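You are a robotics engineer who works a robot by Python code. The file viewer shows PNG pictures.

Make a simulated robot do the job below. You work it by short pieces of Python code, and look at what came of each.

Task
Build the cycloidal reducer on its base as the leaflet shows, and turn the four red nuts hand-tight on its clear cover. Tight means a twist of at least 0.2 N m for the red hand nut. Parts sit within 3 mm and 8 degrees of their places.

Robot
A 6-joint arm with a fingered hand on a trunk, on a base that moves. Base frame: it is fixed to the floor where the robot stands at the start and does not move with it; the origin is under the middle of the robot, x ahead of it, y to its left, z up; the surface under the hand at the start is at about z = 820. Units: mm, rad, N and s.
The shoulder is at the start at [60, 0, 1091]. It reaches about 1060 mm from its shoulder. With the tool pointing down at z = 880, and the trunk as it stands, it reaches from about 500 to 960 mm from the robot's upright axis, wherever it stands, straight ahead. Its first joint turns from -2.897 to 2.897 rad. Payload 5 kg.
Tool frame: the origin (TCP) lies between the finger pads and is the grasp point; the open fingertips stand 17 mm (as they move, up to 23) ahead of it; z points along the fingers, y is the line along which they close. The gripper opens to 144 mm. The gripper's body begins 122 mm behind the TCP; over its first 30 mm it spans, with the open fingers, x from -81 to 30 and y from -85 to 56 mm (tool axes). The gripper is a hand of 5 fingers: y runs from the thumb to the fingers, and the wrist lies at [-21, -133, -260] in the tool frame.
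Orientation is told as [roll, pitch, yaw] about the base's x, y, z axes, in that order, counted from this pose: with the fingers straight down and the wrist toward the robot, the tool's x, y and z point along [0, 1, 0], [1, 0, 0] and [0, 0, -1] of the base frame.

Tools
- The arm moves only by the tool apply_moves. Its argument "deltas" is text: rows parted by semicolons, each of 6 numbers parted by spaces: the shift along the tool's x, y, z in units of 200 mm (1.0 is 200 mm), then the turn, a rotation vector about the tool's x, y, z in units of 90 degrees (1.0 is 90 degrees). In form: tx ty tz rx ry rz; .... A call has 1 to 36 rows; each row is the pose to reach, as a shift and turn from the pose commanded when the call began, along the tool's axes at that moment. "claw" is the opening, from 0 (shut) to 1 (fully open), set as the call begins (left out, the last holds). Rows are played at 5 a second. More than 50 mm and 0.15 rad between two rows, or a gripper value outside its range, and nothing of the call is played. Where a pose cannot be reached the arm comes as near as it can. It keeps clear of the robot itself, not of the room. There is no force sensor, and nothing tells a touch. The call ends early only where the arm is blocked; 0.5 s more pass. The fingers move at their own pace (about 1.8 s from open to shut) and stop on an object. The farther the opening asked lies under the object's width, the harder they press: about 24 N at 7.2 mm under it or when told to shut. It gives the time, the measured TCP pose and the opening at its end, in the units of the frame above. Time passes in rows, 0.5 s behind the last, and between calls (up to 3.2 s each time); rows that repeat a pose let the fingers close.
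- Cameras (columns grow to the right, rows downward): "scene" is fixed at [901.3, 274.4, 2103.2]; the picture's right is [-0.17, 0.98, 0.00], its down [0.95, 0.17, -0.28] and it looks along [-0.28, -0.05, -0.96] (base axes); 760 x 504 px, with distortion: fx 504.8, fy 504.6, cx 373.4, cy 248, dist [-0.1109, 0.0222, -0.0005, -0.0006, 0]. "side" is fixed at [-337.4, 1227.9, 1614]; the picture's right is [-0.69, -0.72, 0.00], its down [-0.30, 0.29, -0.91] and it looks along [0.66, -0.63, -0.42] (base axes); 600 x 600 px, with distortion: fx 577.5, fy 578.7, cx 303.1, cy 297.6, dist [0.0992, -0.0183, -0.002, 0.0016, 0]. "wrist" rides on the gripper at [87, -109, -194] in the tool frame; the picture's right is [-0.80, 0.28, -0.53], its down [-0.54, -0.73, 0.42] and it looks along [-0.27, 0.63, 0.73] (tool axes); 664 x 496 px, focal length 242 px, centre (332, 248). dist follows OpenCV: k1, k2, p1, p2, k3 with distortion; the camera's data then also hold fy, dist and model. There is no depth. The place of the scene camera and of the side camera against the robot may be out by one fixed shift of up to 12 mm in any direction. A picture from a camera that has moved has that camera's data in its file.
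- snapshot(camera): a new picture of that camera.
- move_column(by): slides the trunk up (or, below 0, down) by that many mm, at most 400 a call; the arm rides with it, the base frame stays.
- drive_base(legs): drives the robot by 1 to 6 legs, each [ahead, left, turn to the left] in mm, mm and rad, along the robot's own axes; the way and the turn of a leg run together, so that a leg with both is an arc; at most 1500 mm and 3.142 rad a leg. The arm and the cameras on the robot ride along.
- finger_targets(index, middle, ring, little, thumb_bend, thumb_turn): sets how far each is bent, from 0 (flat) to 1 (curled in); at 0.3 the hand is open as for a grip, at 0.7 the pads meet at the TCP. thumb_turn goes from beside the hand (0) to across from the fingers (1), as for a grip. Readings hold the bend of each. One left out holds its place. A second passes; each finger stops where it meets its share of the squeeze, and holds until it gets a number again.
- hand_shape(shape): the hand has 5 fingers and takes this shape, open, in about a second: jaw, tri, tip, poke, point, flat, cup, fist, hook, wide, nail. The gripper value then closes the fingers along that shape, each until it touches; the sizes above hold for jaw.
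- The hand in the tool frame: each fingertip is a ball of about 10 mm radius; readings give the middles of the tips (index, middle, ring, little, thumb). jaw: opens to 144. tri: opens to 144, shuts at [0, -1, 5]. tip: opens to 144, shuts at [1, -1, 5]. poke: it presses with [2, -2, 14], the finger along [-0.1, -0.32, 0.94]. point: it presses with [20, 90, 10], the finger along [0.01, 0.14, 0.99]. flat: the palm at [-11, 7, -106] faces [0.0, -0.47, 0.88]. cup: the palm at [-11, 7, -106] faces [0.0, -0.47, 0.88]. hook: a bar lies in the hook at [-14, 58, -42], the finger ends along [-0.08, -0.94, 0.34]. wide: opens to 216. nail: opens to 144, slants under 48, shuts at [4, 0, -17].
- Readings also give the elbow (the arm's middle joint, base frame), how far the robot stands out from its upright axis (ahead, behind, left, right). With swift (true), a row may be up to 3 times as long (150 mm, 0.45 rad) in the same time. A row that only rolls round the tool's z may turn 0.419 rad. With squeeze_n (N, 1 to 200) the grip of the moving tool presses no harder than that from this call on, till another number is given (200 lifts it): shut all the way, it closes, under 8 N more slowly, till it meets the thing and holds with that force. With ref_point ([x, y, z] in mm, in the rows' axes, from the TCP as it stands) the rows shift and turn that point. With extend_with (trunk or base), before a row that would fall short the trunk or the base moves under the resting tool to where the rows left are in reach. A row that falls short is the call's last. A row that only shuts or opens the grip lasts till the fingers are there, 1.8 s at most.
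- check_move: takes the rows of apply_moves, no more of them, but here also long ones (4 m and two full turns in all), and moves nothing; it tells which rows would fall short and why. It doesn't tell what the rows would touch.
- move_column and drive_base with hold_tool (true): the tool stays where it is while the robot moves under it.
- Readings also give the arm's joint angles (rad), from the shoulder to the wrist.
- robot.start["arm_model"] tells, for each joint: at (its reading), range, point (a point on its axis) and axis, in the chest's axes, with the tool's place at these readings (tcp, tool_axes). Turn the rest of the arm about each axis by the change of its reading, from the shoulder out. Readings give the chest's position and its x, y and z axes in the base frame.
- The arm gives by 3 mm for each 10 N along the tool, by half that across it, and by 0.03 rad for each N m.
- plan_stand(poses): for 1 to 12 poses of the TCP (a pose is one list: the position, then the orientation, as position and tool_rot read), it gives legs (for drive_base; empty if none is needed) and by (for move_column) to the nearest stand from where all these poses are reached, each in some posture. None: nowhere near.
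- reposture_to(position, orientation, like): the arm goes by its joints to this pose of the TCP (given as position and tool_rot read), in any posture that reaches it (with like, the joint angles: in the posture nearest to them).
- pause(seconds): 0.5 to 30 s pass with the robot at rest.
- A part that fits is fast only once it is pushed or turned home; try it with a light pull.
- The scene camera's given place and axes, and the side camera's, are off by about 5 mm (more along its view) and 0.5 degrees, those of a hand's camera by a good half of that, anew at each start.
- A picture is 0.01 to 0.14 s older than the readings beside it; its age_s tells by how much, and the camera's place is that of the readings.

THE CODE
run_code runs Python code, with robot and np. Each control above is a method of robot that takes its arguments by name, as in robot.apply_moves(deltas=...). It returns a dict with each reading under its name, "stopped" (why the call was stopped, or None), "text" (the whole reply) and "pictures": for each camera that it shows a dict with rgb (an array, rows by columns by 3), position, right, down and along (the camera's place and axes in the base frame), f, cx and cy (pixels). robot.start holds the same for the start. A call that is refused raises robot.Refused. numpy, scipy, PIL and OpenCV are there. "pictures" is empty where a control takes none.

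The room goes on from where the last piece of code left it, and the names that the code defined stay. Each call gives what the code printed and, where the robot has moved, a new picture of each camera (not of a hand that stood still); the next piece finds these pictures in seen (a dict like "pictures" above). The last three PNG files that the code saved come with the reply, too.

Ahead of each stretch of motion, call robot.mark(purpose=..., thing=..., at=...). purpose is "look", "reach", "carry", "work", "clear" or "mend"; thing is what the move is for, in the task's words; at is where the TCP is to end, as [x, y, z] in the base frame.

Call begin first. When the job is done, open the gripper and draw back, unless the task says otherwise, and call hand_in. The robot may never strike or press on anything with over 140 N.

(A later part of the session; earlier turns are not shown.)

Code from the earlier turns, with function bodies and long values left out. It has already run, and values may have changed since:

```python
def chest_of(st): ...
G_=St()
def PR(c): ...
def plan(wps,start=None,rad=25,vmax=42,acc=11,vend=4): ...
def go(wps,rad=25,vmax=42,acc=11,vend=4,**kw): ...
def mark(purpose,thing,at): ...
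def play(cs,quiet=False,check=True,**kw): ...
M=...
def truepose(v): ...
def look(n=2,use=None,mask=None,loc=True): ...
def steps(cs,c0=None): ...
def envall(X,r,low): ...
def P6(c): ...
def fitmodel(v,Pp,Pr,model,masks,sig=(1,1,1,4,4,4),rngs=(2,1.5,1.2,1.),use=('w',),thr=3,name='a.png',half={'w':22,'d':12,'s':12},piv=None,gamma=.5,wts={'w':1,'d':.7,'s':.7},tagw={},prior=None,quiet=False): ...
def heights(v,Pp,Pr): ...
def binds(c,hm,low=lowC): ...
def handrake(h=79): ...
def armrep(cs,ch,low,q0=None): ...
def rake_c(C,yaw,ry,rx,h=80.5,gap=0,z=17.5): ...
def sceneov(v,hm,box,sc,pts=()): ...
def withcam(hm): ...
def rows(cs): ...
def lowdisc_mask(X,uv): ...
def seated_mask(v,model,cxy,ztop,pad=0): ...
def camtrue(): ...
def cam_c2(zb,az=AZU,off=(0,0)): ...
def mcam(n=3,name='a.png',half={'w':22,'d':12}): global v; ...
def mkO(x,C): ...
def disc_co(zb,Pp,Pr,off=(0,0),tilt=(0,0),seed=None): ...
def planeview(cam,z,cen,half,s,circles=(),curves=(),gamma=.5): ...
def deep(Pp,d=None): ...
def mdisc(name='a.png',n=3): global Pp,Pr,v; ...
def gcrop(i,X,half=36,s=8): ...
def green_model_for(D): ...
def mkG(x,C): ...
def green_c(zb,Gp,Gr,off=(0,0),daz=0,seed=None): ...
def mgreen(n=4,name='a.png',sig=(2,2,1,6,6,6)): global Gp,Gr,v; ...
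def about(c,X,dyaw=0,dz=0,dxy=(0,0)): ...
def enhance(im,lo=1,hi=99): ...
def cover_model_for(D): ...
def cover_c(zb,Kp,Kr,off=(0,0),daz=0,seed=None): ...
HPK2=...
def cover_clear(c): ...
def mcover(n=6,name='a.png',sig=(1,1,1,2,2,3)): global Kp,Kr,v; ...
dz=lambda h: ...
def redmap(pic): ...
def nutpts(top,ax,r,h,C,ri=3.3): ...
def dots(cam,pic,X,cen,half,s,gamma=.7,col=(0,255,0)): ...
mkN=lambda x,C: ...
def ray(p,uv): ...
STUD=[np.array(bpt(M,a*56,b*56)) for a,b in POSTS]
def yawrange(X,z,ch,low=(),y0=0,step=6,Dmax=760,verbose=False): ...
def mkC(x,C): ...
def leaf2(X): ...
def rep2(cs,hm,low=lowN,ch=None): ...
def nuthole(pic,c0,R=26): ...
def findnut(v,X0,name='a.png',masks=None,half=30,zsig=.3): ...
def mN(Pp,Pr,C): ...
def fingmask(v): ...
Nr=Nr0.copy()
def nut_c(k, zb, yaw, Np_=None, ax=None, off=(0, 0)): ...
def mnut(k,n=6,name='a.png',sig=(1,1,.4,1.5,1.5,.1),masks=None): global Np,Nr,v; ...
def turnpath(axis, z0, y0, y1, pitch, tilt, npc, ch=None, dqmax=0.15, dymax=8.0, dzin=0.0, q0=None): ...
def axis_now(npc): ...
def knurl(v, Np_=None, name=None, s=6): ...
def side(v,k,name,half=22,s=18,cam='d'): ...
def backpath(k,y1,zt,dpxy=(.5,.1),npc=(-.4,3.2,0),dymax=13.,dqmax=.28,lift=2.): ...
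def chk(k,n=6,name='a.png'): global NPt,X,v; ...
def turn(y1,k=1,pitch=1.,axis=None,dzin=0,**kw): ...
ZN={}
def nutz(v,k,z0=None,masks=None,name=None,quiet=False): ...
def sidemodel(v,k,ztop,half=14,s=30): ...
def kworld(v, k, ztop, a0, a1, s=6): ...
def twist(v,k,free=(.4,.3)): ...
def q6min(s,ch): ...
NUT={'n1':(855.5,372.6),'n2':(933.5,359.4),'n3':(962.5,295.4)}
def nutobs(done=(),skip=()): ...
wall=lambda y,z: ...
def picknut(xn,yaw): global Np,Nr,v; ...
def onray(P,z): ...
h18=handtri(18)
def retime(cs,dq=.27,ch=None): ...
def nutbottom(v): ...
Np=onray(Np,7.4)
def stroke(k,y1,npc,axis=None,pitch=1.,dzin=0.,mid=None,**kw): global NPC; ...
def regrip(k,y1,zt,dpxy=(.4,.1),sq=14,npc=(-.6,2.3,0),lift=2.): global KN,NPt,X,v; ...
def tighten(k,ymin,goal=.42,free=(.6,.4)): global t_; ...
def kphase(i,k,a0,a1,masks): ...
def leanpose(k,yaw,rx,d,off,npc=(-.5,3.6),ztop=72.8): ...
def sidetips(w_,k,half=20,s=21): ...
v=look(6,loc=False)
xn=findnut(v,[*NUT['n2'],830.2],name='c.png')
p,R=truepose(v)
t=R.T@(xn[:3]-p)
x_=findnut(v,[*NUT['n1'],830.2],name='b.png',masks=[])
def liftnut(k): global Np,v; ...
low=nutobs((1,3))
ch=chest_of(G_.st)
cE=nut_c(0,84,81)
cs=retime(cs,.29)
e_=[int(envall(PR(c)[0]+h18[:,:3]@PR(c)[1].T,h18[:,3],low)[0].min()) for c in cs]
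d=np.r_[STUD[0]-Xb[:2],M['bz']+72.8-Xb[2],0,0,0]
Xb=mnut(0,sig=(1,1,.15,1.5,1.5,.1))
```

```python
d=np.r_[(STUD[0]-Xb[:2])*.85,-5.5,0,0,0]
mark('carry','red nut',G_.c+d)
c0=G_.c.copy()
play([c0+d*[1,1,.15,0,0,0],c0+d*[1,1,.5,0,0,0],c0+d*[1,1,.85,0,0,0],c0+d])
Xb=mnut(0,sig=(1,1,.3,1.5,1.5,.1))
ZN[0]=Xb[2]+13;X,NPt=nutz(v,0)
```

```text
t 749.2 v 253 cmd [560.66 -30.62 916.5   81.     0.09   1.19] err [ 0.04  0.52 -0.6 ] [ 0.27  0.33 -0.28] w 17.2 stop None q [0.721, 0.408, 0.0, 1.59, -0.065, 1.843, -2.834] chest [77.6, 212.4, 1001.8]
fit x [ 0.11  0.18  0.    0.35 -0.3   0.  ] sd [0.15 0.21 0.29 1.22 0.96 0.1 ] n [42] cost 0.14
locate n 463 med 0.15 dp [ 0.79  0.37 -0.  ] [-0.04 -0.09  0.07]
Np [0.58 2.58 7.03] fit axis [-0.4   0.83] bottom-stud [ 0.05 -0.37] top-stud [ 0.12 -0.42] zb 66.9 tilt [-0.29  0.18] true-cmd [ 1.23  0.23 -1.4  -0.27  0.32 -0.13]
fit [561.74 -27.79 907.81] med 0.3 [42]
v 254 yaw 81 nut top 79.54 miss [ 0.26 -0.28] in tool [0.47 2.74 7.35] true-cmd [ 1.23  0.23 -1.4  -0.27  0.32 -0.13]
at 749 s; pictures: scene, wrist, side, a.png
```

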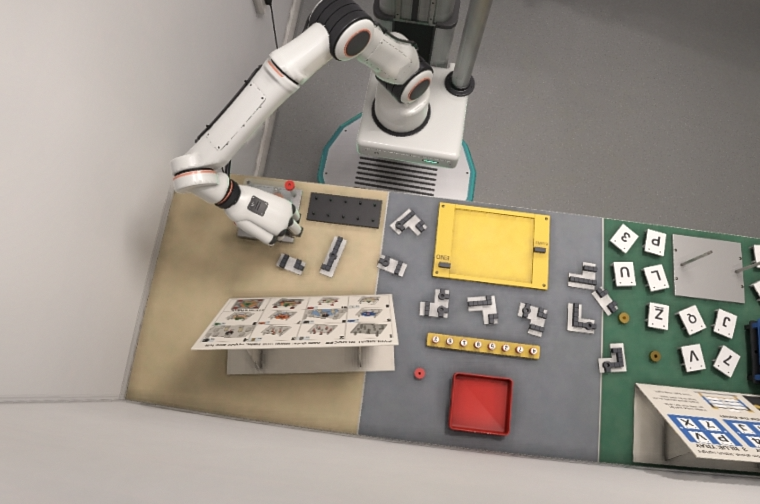

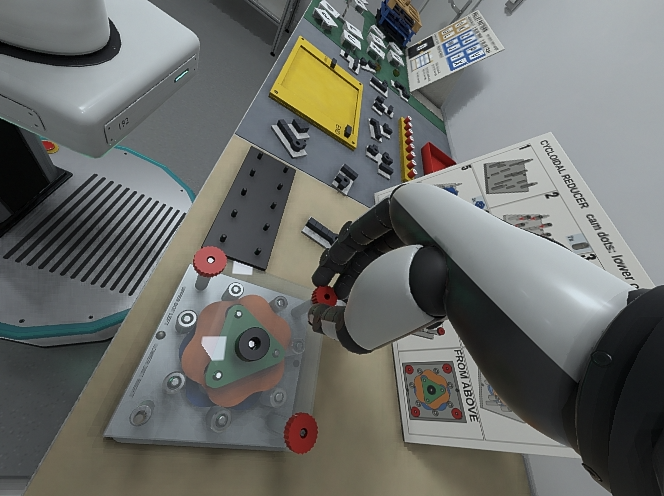

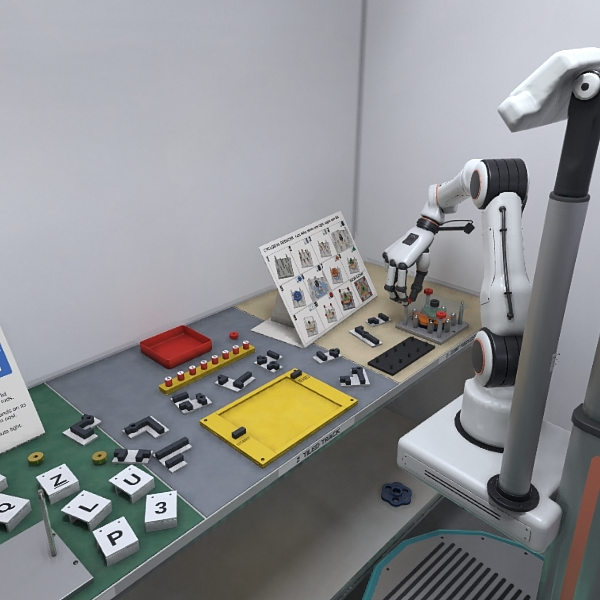

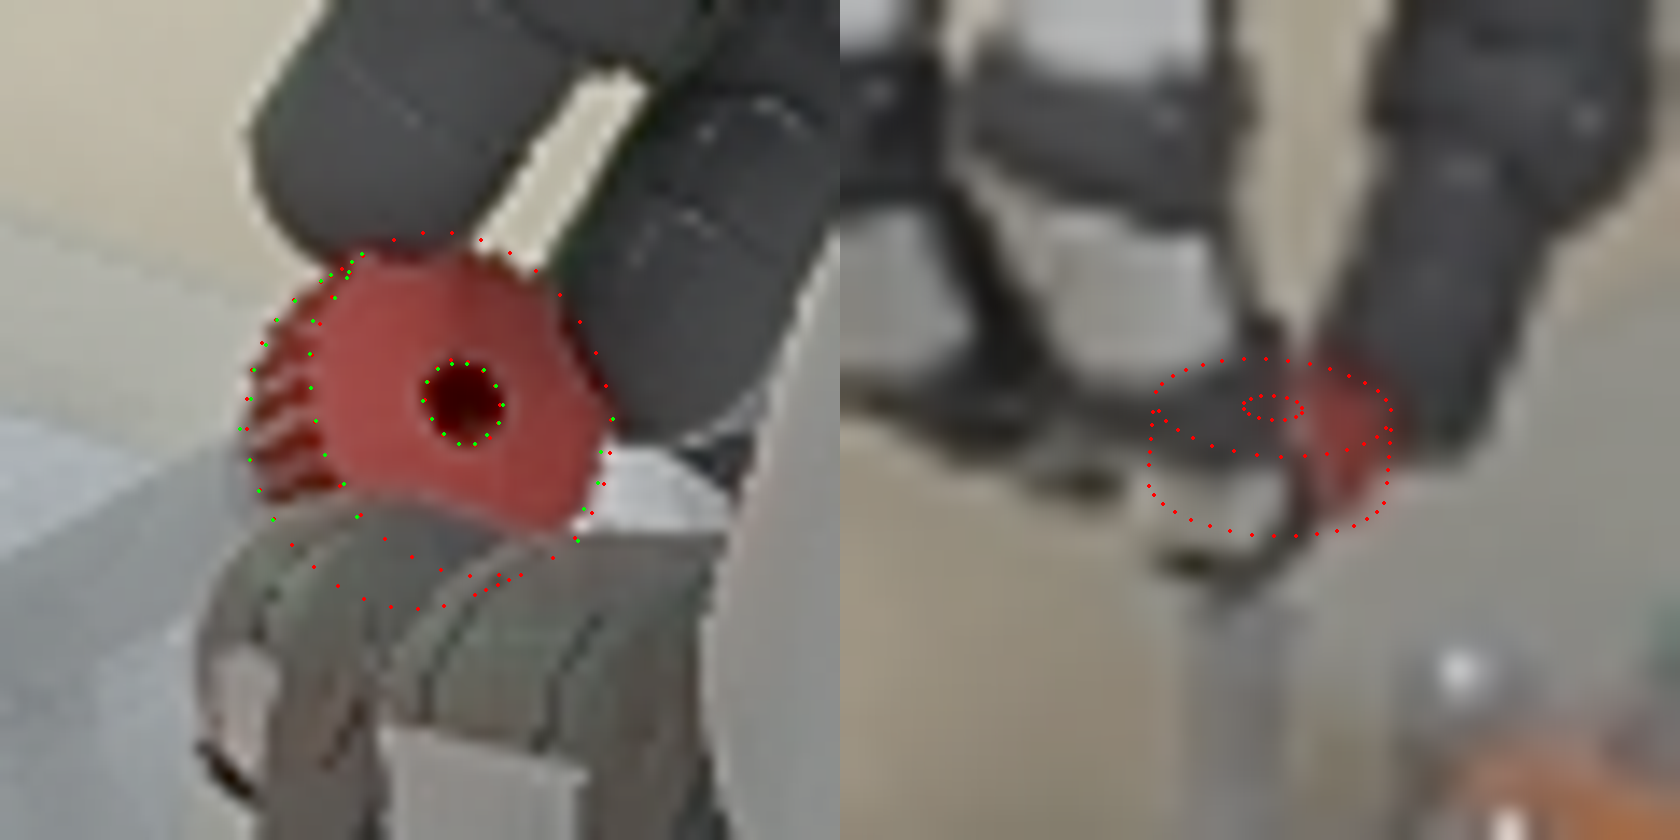

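```python
d=np.r_[-.15,.25,-3.7,0,0,0];c0=G_.c.copy()
mark('carry','red nut',c0+d)
play([c0+d*.4,c0+d*.8,c0+d])
KN=[];ZN[0]=M['bz']+77.3;chk(0)
```

```text
t 749.9 v 254 cmd [560.51 -30.37 912.8   81.     0.09   1.19] err [ 0.29  1.07 -0.8 ] [ 0.25  0.21 -0.33] w 18.0 stop None q [0.721, 0.408, 0.0, 1.597, -0.059, 1.833, -2.834] chest [77.5, 212.4, 1001.8]
locate n 476 med 0.13 dp [0.25 0.15 0.07] [-0.   -0.01  0.05]
fit [561.47 -27.28 904.98] med 0.2 [41]
v 255 yaw 81 nut top 76.91 miss [-0.12  0.13] in tool [0.39 2.47 6.91] true-cmd [ 0.96  0.66 -0.77 -0.3   0.29 -0.16]
[[11.2, 18.2, 5.3], [-12.9, 16.5, 5.2]] [1.2, -19.9, 4.5] [0.66, 0.67, 1.0, 1.0, 0.65, 1.0]
at 750 s; pictures: scene, wrist, side, a.png, c.png
```

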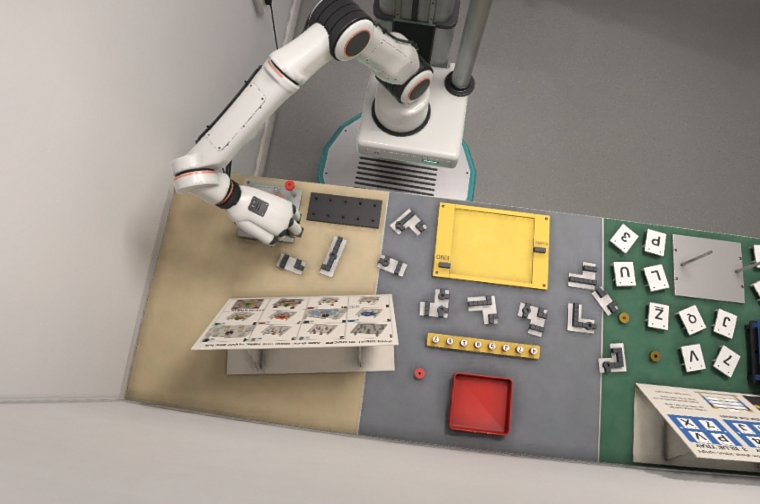

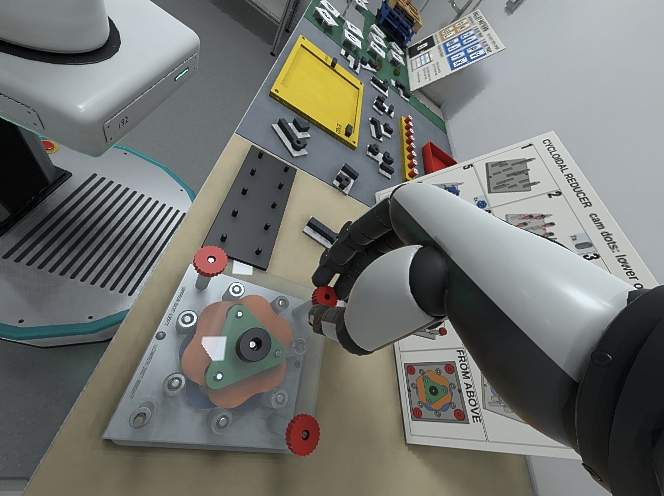

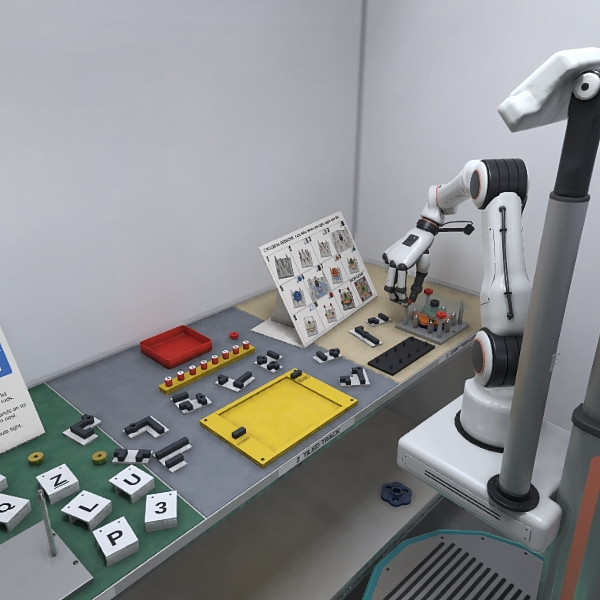

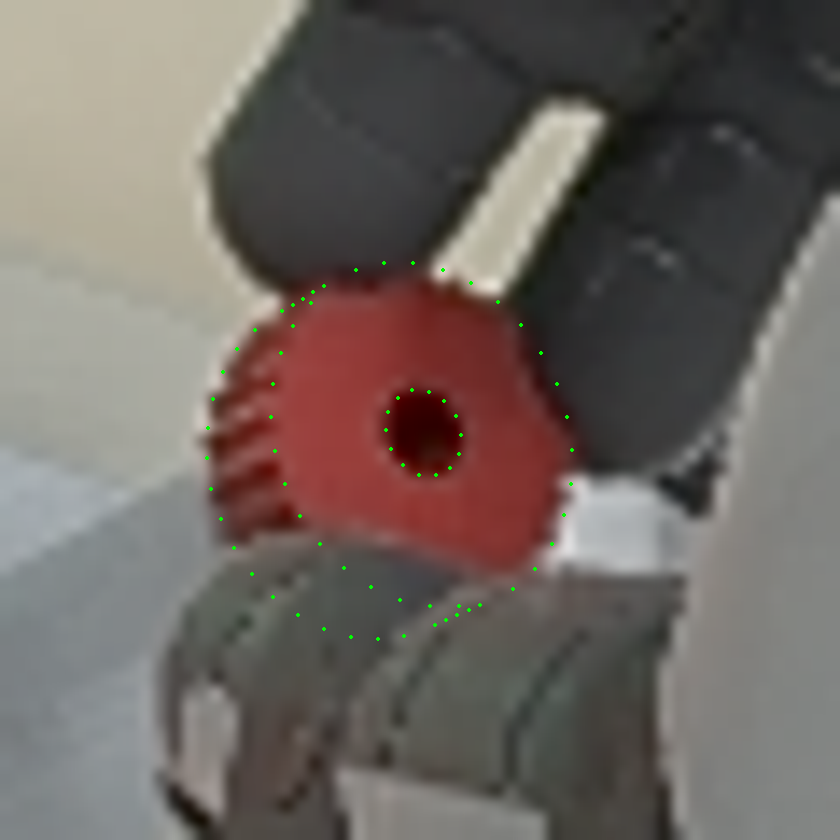

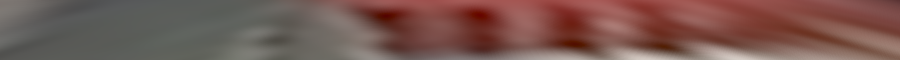

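```python
ch=chest_of(G_.st)
print(yawrange(STUD[0],911,ch,step=2,Dmax=750))
print(yawrange(STUD[2],911,ch,step=2,Dmax=750))
```

```text
[84, 'q7', -246, '']
[65, 'q7', -263, '']
at 750 s; pictures: none, as the robot has not moved
```

```python
mark('work','red nut',G_.c)
TOT={0:0}
y0_=G_.c[3]
stroke(0,-245,(.35,2.45,6.9),axis=STUD[0]-[.8,.45],dzin=-.6,claw=0,squeeze_n=14)
TOT[0]+=y0_-G_.c[3];print(TOT)
```

```text
rows 30 q min [ 0.34 -0.15  0.    1.6  -0.97  0.45 -2.84] max [0.79 0.41 0.   2.28 0.51 1.83 1.16]
t 756.4 v 255 cmd [559.61 -25.86 911.78 -70.     0.09   1.19] err [-0.01  1.16  0.02] [-0.26 -0.24 -0.02] w 16.7 stop None q [0.335, -0.082, 0.0, 2.213, -0.977, 0.846, 1.175] chest [77.2, 212.9, 1001.8]
rows 25 q min [ 0.24 -0.08  0.    1.37 -1.08  0.85  1.16] max [ 0.61  0.56  0.    2.21 -0.46  2.32  2.87]
t 761.6 v 255 cmd [ 562.04  -29.84  911.3  -245.      0.09    1.19] err [-0.54  0.14 -0.9 ] [ 0.22  0.44 -0.01] w 17.3 stop None q [0.611, 0.536, 0.0, 1.412, -0.466, 2.183, 2.873] chest [77.5, 212.3, 1001.8]
locate n 380 med 0.16 dp [0.45 1.35 0.28] [-0.02 -0.03  0.09]
fit [561.36 -27.33 904.47] med 0.4 [40]
v 256 yaw -245 nut top 76.42 miss [-0.2   0.05] in tool [0.62 1.92 6.17] true-cmd [ 0.68  1.05 -0.51  0.04  0.33 -0.38]
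[[11.7, 16.4, 5.9], [-11.6, 16.4, 4.8]] [0.2, -18.7, 3.4] [0.66, 0.67, 1.0, 1.0, 0.65, 1.0]
{0: np.float64(326.0)}
at 762 s; pictures: scene, wrist, side, a.png, c.png
```

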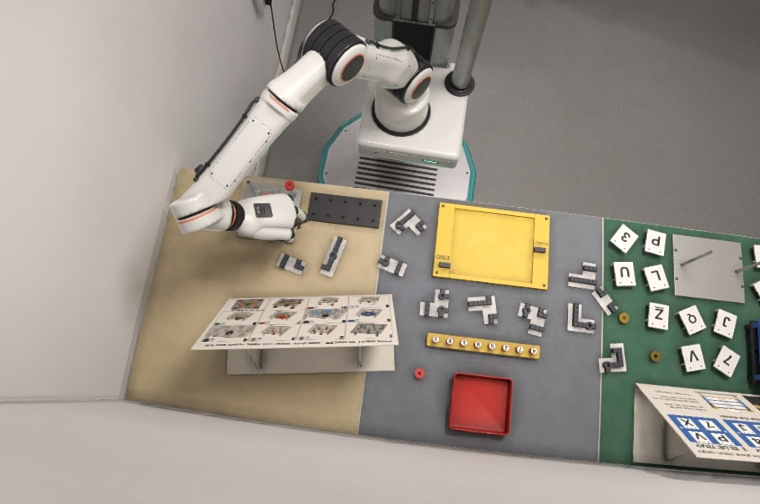

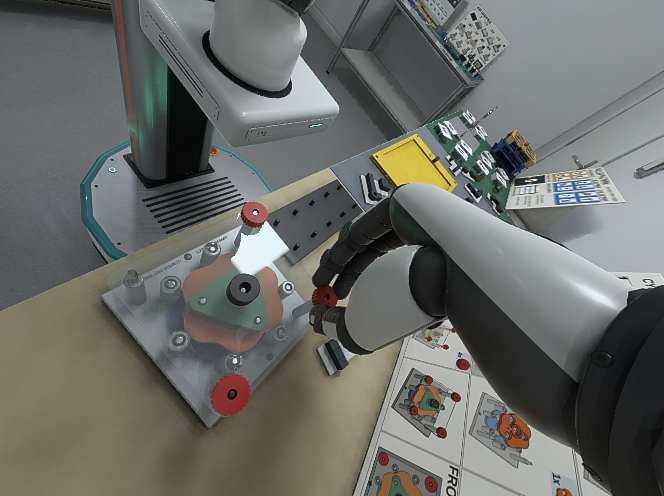

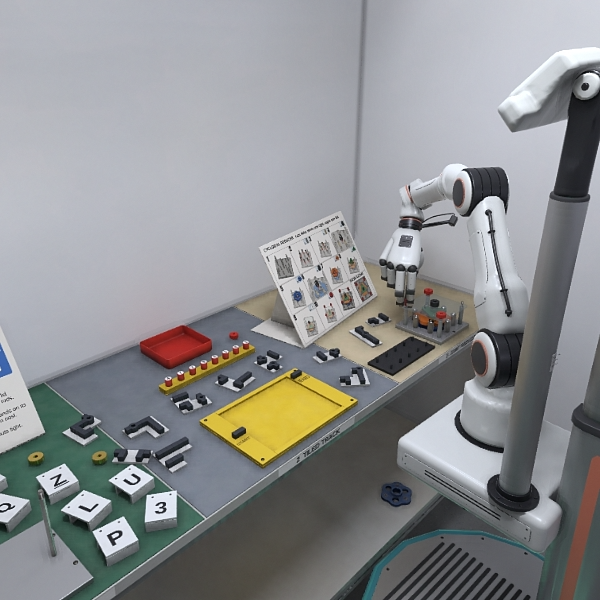

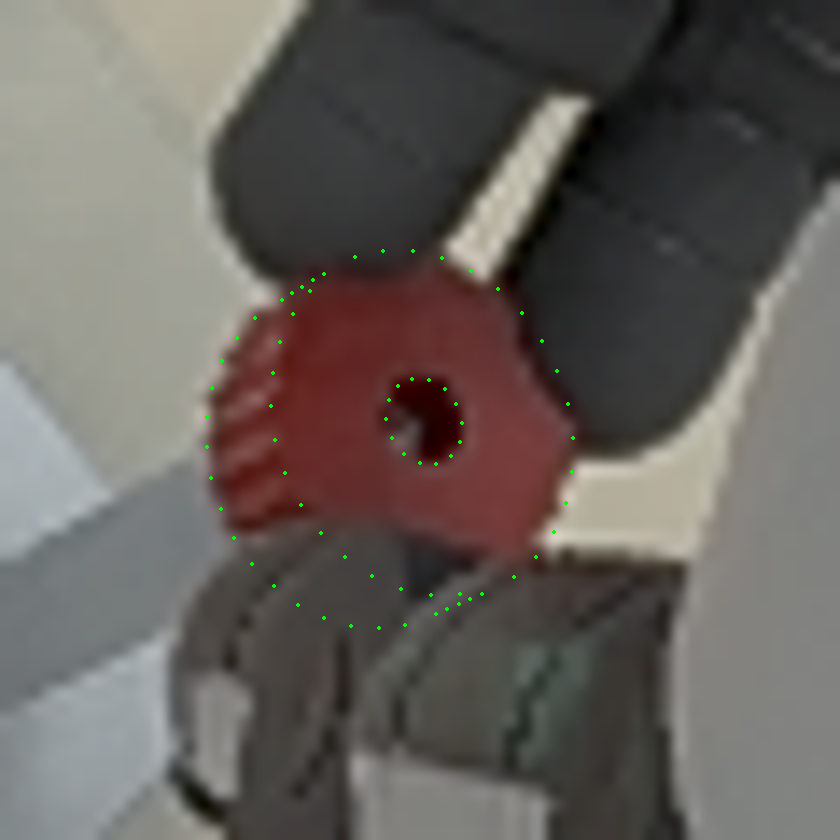

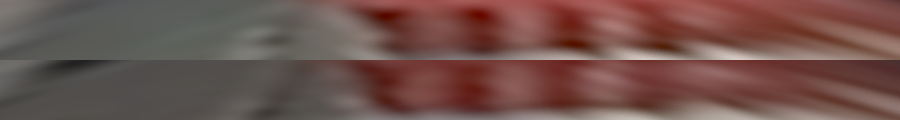

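```python
regrip(0,82,ZN[0]+6.9+1.0,dpxy=(.8,.45))
print(G_.st['fingertips'],G_.st['opening'] if 'opening' in G_.st else '')
y0_=G_.c[3]
stroke(0,-245,(-.5,2.3,7.),axis=STUD[0]-[.7,.45])
TOT[0]+=y0_-G_.c[3];print(TOT)
```

```text
t 763.3 v 256 cmd [ 562.04  -29.84  911.3  -245.      0.09    1.19] err [ 0.76  1.14 -1.4 ] [0.29 0.16 0.22] w 40.5 stop None q [0.611, 0.532, 0.0, 1.415, -0.463, 2.176, 2.869] chest [77.7, 212.5, 1001.8]
rows 34 q min [ 0.24 -0.16  0.    1.36 -1.11  0.43 -2.83] max [0.8  0.57 0.   2.29 0.55 2.37 2.8 ]
t 770.5 v 256 cmd [559.82 -30.1  912.49  82.     0.     0.  ] err [ 0.08  0.   -1.49] [-0.12 -0.04  0.1 ] w 40.5 stop None q [0.724, 0.419, 0.0, 1.59, -0.065, 1.855, -2.875] chest [77.7, 212.3, 1001.8]
locate n 462 med 0.14 dp [0.59 0.93 0.6 ] [-0.   -0.08  0.01]
fit [561.45 -27.38 904.18] med 0.35 [63]
v 257 yaw 82 nut top 75.99 miss [-0.08  0.08] in tool [0.09 2.34 6.88] true-cmd [ 1.39  0.41 -1.43  0.1  -0.09  0.11]
t 772.0 v 257 cmd [559.82 -30.1  912.49  82.     0.     0.  ] err [-0.22 -0.1  -1.29] [-0.13  0.31 -0.07] w 16.9 stop None q [0.724, 0.421, 0.0, 1.588, -0.068, 1.857, -2.871] chest [77.6, 212.5, 1001.8]
[12.6, 17.7, 5.8] [-0.1, -18.6, 4.0]
[[12.6, 17.7, 5.8], [-11.2, 19.9, 5.8], [-35.4, -10.8, -80.3], [-51.1, -11.0, -90.9], [-0.1, -18.6, 4.0]] 
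rows 30 q min [ 0.33 -0.16  0.    1.58 -1.    0.42 -2.88] max [0.8  0.42 0.   2.29 0.56 1.87 1.19]
t 778.6 v 257 cmd [560.5  -25.58 912.06 -69.5    0.     0.  ] err [ 0.1   0.68 -1.16] [-0.09  0.09  0.  ] w 14.5 stop None q [0.323, -0.086, 0.0, 2.224, -1.009, 0.843, 1.201] chest [77.3, 212.8, 1001.8]
rows 25 q min [ 0.23 -0.09  0.    1.35 -1.11  0.85  1.19] max [ 0.62  0.58  0.    2.22 -0.47  2.37  2.85]
t 783.8 v 257 cmd [ 561.36  -30.2   911.58 -245.      0.      0.  ] err [ 0.64 -0.1  -0.78] [ 0.16  0.2  -0.01] w 16.1 stop None q [0.618, 0.546, 0.0, 1.401, -0.469, 2.206, 2.852] chest [77.4, 212.3, 1001.8]
locate n 384 med 0.17 dp [0.24 1.36 0.14] [-0.06 -0.02  0.17]
fit [561.36 -27.14 903.29] med 0.33 [40]
v 258 yaw -245 nut top 75.50 miss [-0.24  0.05] in tool [0.19 2.22 6.6 ] true-cmd [ 1.07  0.85 -1.32  0.04  0.09 -0.2 ]
[[12.6, 17.8, 4.6], [-12.0, 16.4, 4.9]] [-0.4, -17.3, 3.9] [0.67, 0.66, 1.0, 1.0, 0.66, 1.0]
{0: np.float64(653.0)}
at 784 s; pictures: scene, wrist, side, b.png, a.png, c.png
```

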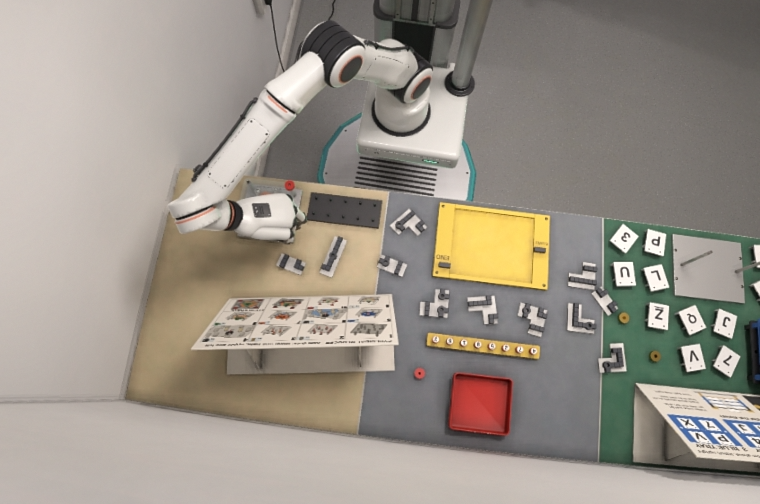

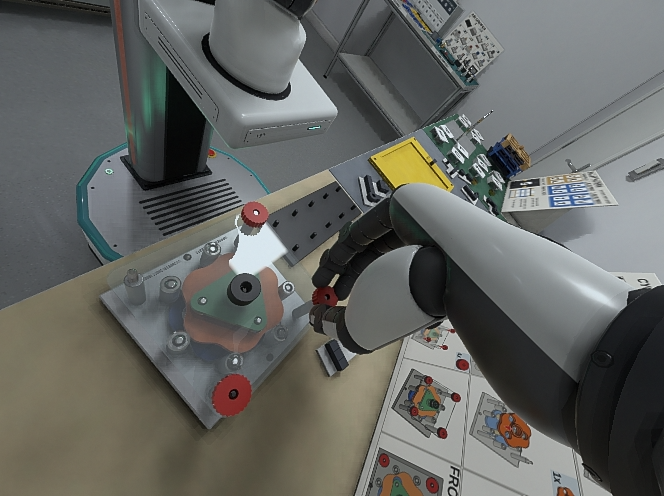

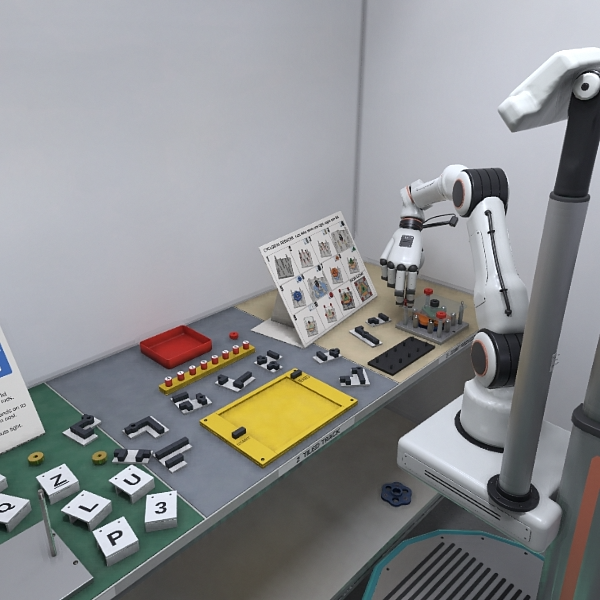

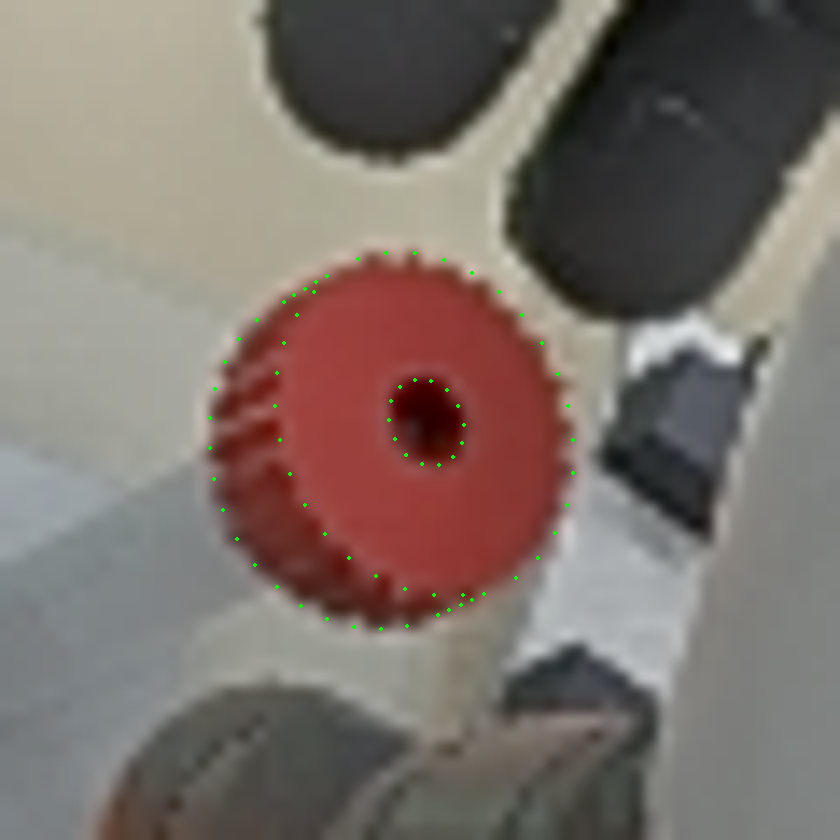

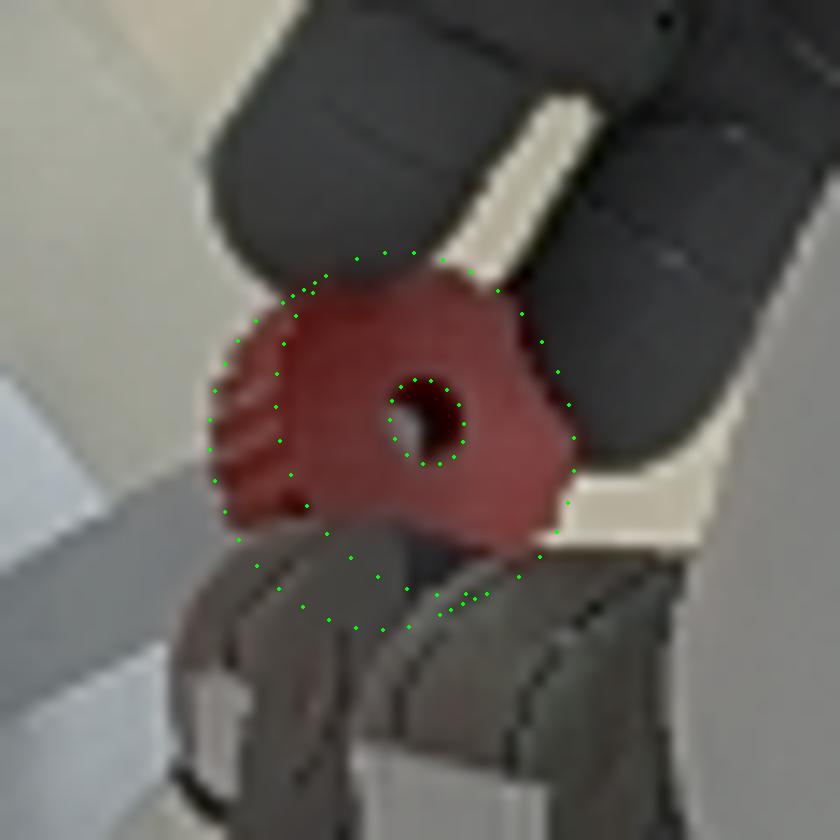

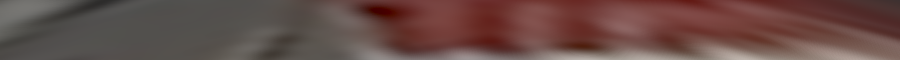

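```python
regrip(0,82,911.6,dpxy=(.9,.45))
y0_=G_.c[3]
stroke(0,-245,(-.5,2.3,7.),axis=STUD[0]-[.7,.45],pitch=.9)
TOT[0]+=y0_-G_.c[3];print(TOT)
```

```text
t 785.5 v 258 cmd [ 561.36  -30.2   911.58 -245.      0.      0.  ] err [ 0.14  1.1  -0.98] [ 0.28 -0.06 -0.01] w 40.8 stop None q [0.618, 0.545, 0.0, 1.401, -0.468, 2.204, 2.85] chest [77.7, 212.4, 1001.8]
rows 34 q min [ 0.24 -0.16  0.    1.36 -1.11  0.43 -2.83] max [0.8  0.57 0.   2.29 0.55 2.37 2.8 ]
t 792.8 v 258 cmd [559.72 -30.1  911.6   82.     0.     0.  ] err [ 0.08  1.5  -0.9 ] [ 0.21 -0.15 -0.12] w 40.8 stop None q [0.728, 0.419, 0.0, 1.592, -0.058, 1.854, -2.88] chest [77.5, 212.4, 1001.8]
locate n 458 med 0.14 dp [0.39 0.01 0.4 ] [-0.01 -0.06  0.07]
fit [561.46 -27.37 903.39] med 0.23 [64]
v 259 yaw 82 nut top 75.23 miss [-0.08  0.08] in tool [0.05 2.34 7.18] true-cmd [ 1.41  0.38 -1.03  0.01 -0.31 -0.21]
t 794.3 v 259 cmd [559.72 -30.1  911.6   82.     0.     0.  ] err [-0.02  1.5  -1.3 ] [ 0.04 -0.12 -0.24] w 20.0 stop None q [0.728, 0.419, 0.0, 1.592, -0.059, 1.854, -2.876] chest [77.6, 212.4, 1001.8]
[11.7, 18.3, 4.3] [0.0, -19.7, 4.3]
rows 30 q min [ 0.33 -0.16  0.    1.59 -1.    0.42 -2.88] max [0.8  0.42 0.   2.3  0.56 1.86 1.19]
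t 800.6 v 259 cmd [560.5  -25.58 911.22 -69.5    0.     0.  ] err [-0.3   1.48 -1.72] [-0.   -0.49 -0.17] w 16.9 stop None q [0.326, -0.087, 0.0, 2.231, -1.007, 0.833, 1.211] chest [77.1, 212.9, 1001.8]
rows 25 q min [ 0.23 -0.08  0.    1.35 -1.11  0.84  1.19] max [ 0.62  0.58  0.    2.22 -0.47  2.37  2.85]
t 805.9 v 259 cmd [ 561.36  -30.2   910.78 -245.      0.      0.  ] err [ 0.64  1.5  -1.38] [ 0.01  0.51 -0.06] w 19.0 stop None q [0.616, 0.548, 0.0, 1.401, -0.473, 2.204, 2.855] chest [77.8, 212.3, 1001.8]
locate n 379 med 0.15 dp [0.05 0.67 0.24] [-0.03 -0.04  0.06]
fit [561.34 -27.17 902.89] med 0.29 [40]
v 260 yaw -245 nut top 75.06 miss [-0.25  0.05] in tool [0.62 2.1  6.21] true-cmd [ 1.43  1.16 -1.35 -0.04  0.36 -0.16]
[[11.7, 18.3, 4.3], [-11.3, 17.9, 5.4]] [-0.9, -18.3, 3.1] [0.66, 0.66, 1.0, 1.0, 0.65, 1.0]
{0: np.float64(980.0)}
at 806 s; pictures: scene, wrist, side, b.png, a.png, c.png
```

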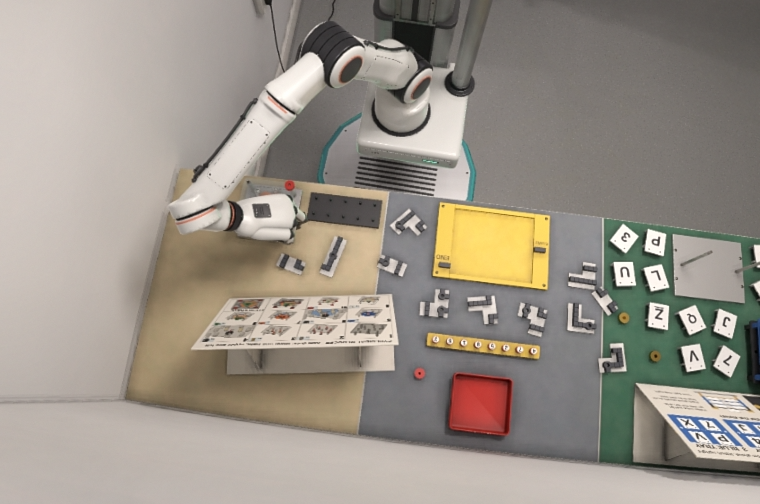

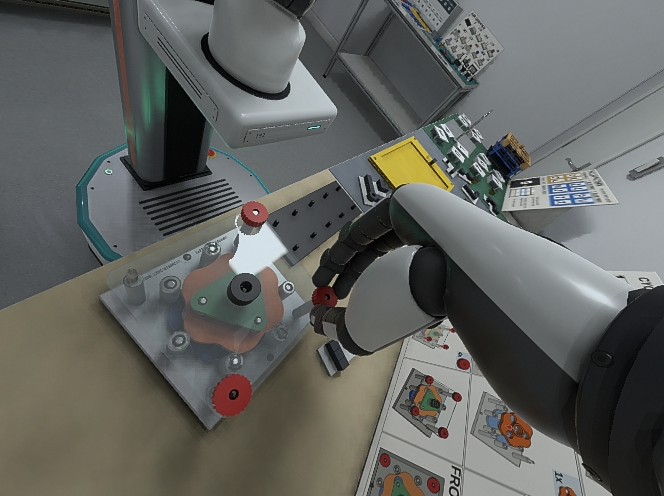

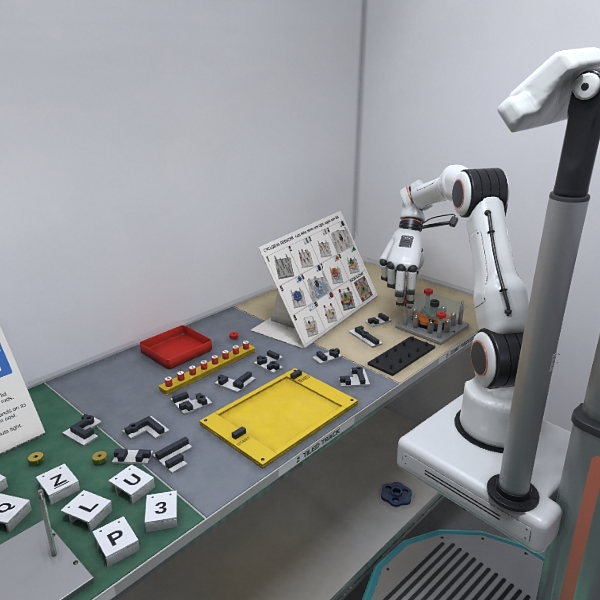

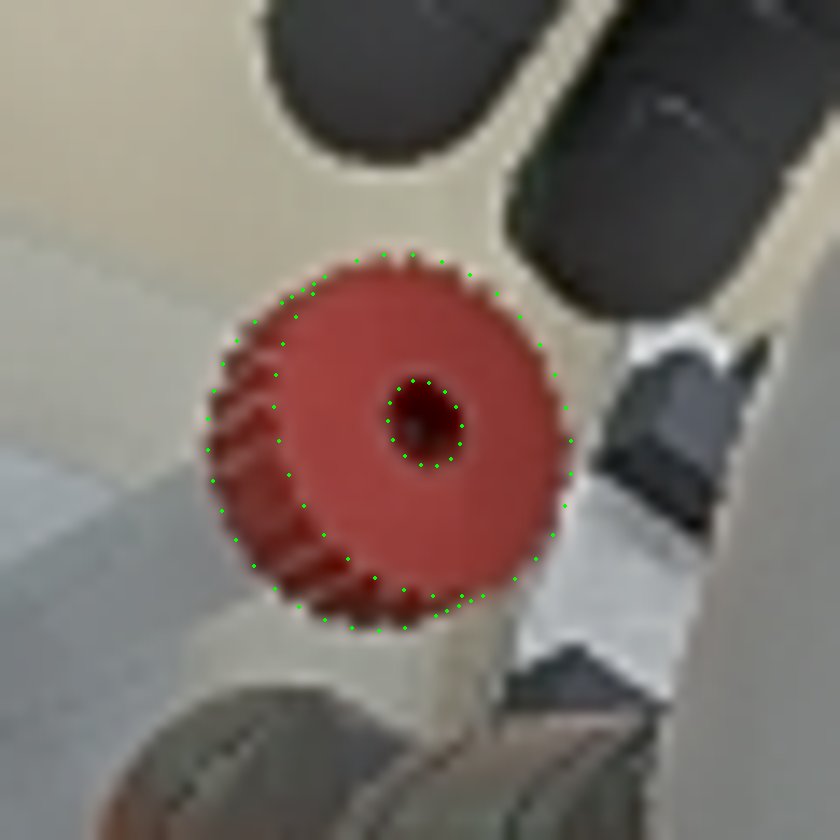

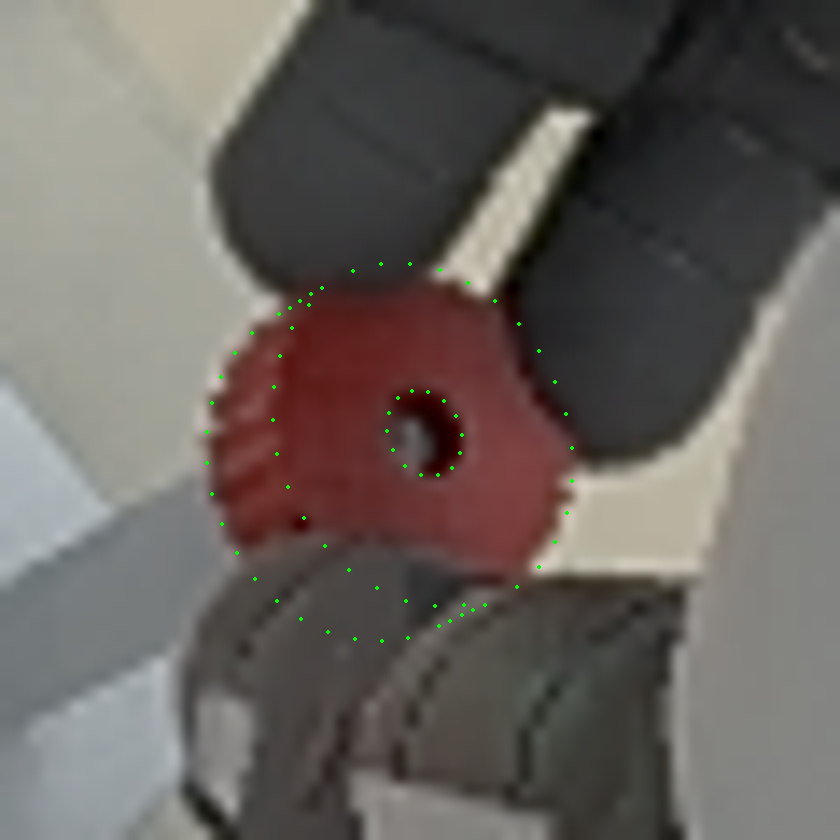

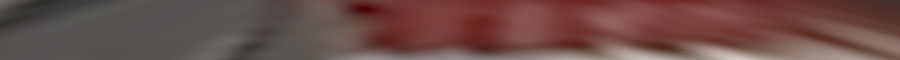

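```python
regrip(0,82,910.8,dpxy=(1.0,.45))
y0_=G_.c[3]
stroke(0,-245,(-.5,2.3,7.),axis=STUD[0]-[.7,.45],pitch=.7)
TOT[0]+=y0_-G_.c[3];print(TOT)
```

```text
t 807.4 v 260 cmd [ 561.36  -30.2   910.78 -245.      0.      0.  ] err [ 0.44  2.   -1.28] [ 0.06  0.28 -0.01] w 37.2 stop None q [0.614, 0.546, 0.0, 1.403, -0.471, 2.204, 2.855] chest [77.7, 212.5, 1001.8]
rows 34 q min [ 0.24 -0.16  0.    1.36 -1.11  0.42 -2.83] max [0.8  0.57 0.   2.29 0.55 2.36 2.8 ]
t 814.7 v 260 cmd [559.62 -30.1  910.8   82.     0.     0.  ] err [ 0.28  0.1  -0.8 ] [-0.07 -0.11 -0.12] w 37.2 stop None q [0.724, 0.419, 0.0, 1.592, -0.063, 1.852, -2.873] chest [77.6, 212.4, 1001.8]
locate n 468 med 0.15 dp [0.62 0.63 0.23] [ 0.01 -0.08  0.08]
fit [561.45 -27.24 902.62] med 0.3 [64]
v 261 yaw 82 nut top 74.58 miss [-0.15  0.16] in tool [0.02 2.35 7.29] true-cmd [ 1.44  0.49 -0.76  0.05 -0.09  0.13]
t 816.4 v 261 cmd [559.62 -30.1  910.8   82.     0.     0.  ] err [ 0.08 -0.3  -1.4 ] [-0.02  0.23 -0.24] w 15.5 stop None q [0.724, 0.421, 0.0, 1.592, -0.063, 1.852, -2.869] chest [77.5, 212.3, 1001.8]
[12.5, 16.9, 5.6] [-0.5, -19.0, 3.8]
rows 30 q min [ 0.33 -0.16  0.    1.59 -1.    0.42 -2.88] max [0.8  0.42 0.   2.3  0.56 1.86 1.19]
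t 822.7 v 261 cmd [560.5  -25.58 910.51 -69.5    0.     0.  ] err [-0.9  -0.02 -1.21] [-0.18 -0.01 -0.06] w 14.7 stop None q [0.323, -0.082, 0.0, 2.225, -1.012, 0.84, 1.21] chest [77.4, 212.7, 1001.8]
rows 25 q min [ 0.23 -0.08  0.    1.35 -1.11  0.84  1.19] max [ 0.62  0.58  0.    2.22 -0.47  2.36  2.85]
t 828.1 v 261 cmd [ 561.36  -30.2   910.16 -245.      0.      0.  ] err [ 1.24  0.9  -1.86] [-0.13  0.   -0.06] w 11.3 stop None q [0.616, 0.545, 0.0, 1.405, -0.466, 2.194, 2.859] chest [77.8, 212.1, 1001.8]
locate n 392 med 0.17 dp [0.26 0.55 0.73] [-0.01 -0.03  0.01]
fit [561.33 -27.34 902.15] med 0.28 [36]
v 262 yaw -245 nut top 74.07 miss [-0.23  0.05] in tool [0.51 2.77 6.7 ] true-cmd [ 1.59  0.51 -1.22 -0.09  0.09  0.08]
[[12.5, 13.5, 5.7], [-12.7, 15.0, 3.8]] [-0.5, -15.0, 3.9] [0.68, 0.68, 1.0, 1.0, 0.67, 1.0]
{0: np.float64(1307.0)}
at 828 s; pictures: scene, wrist, side, b.png, a.png, c.png
```

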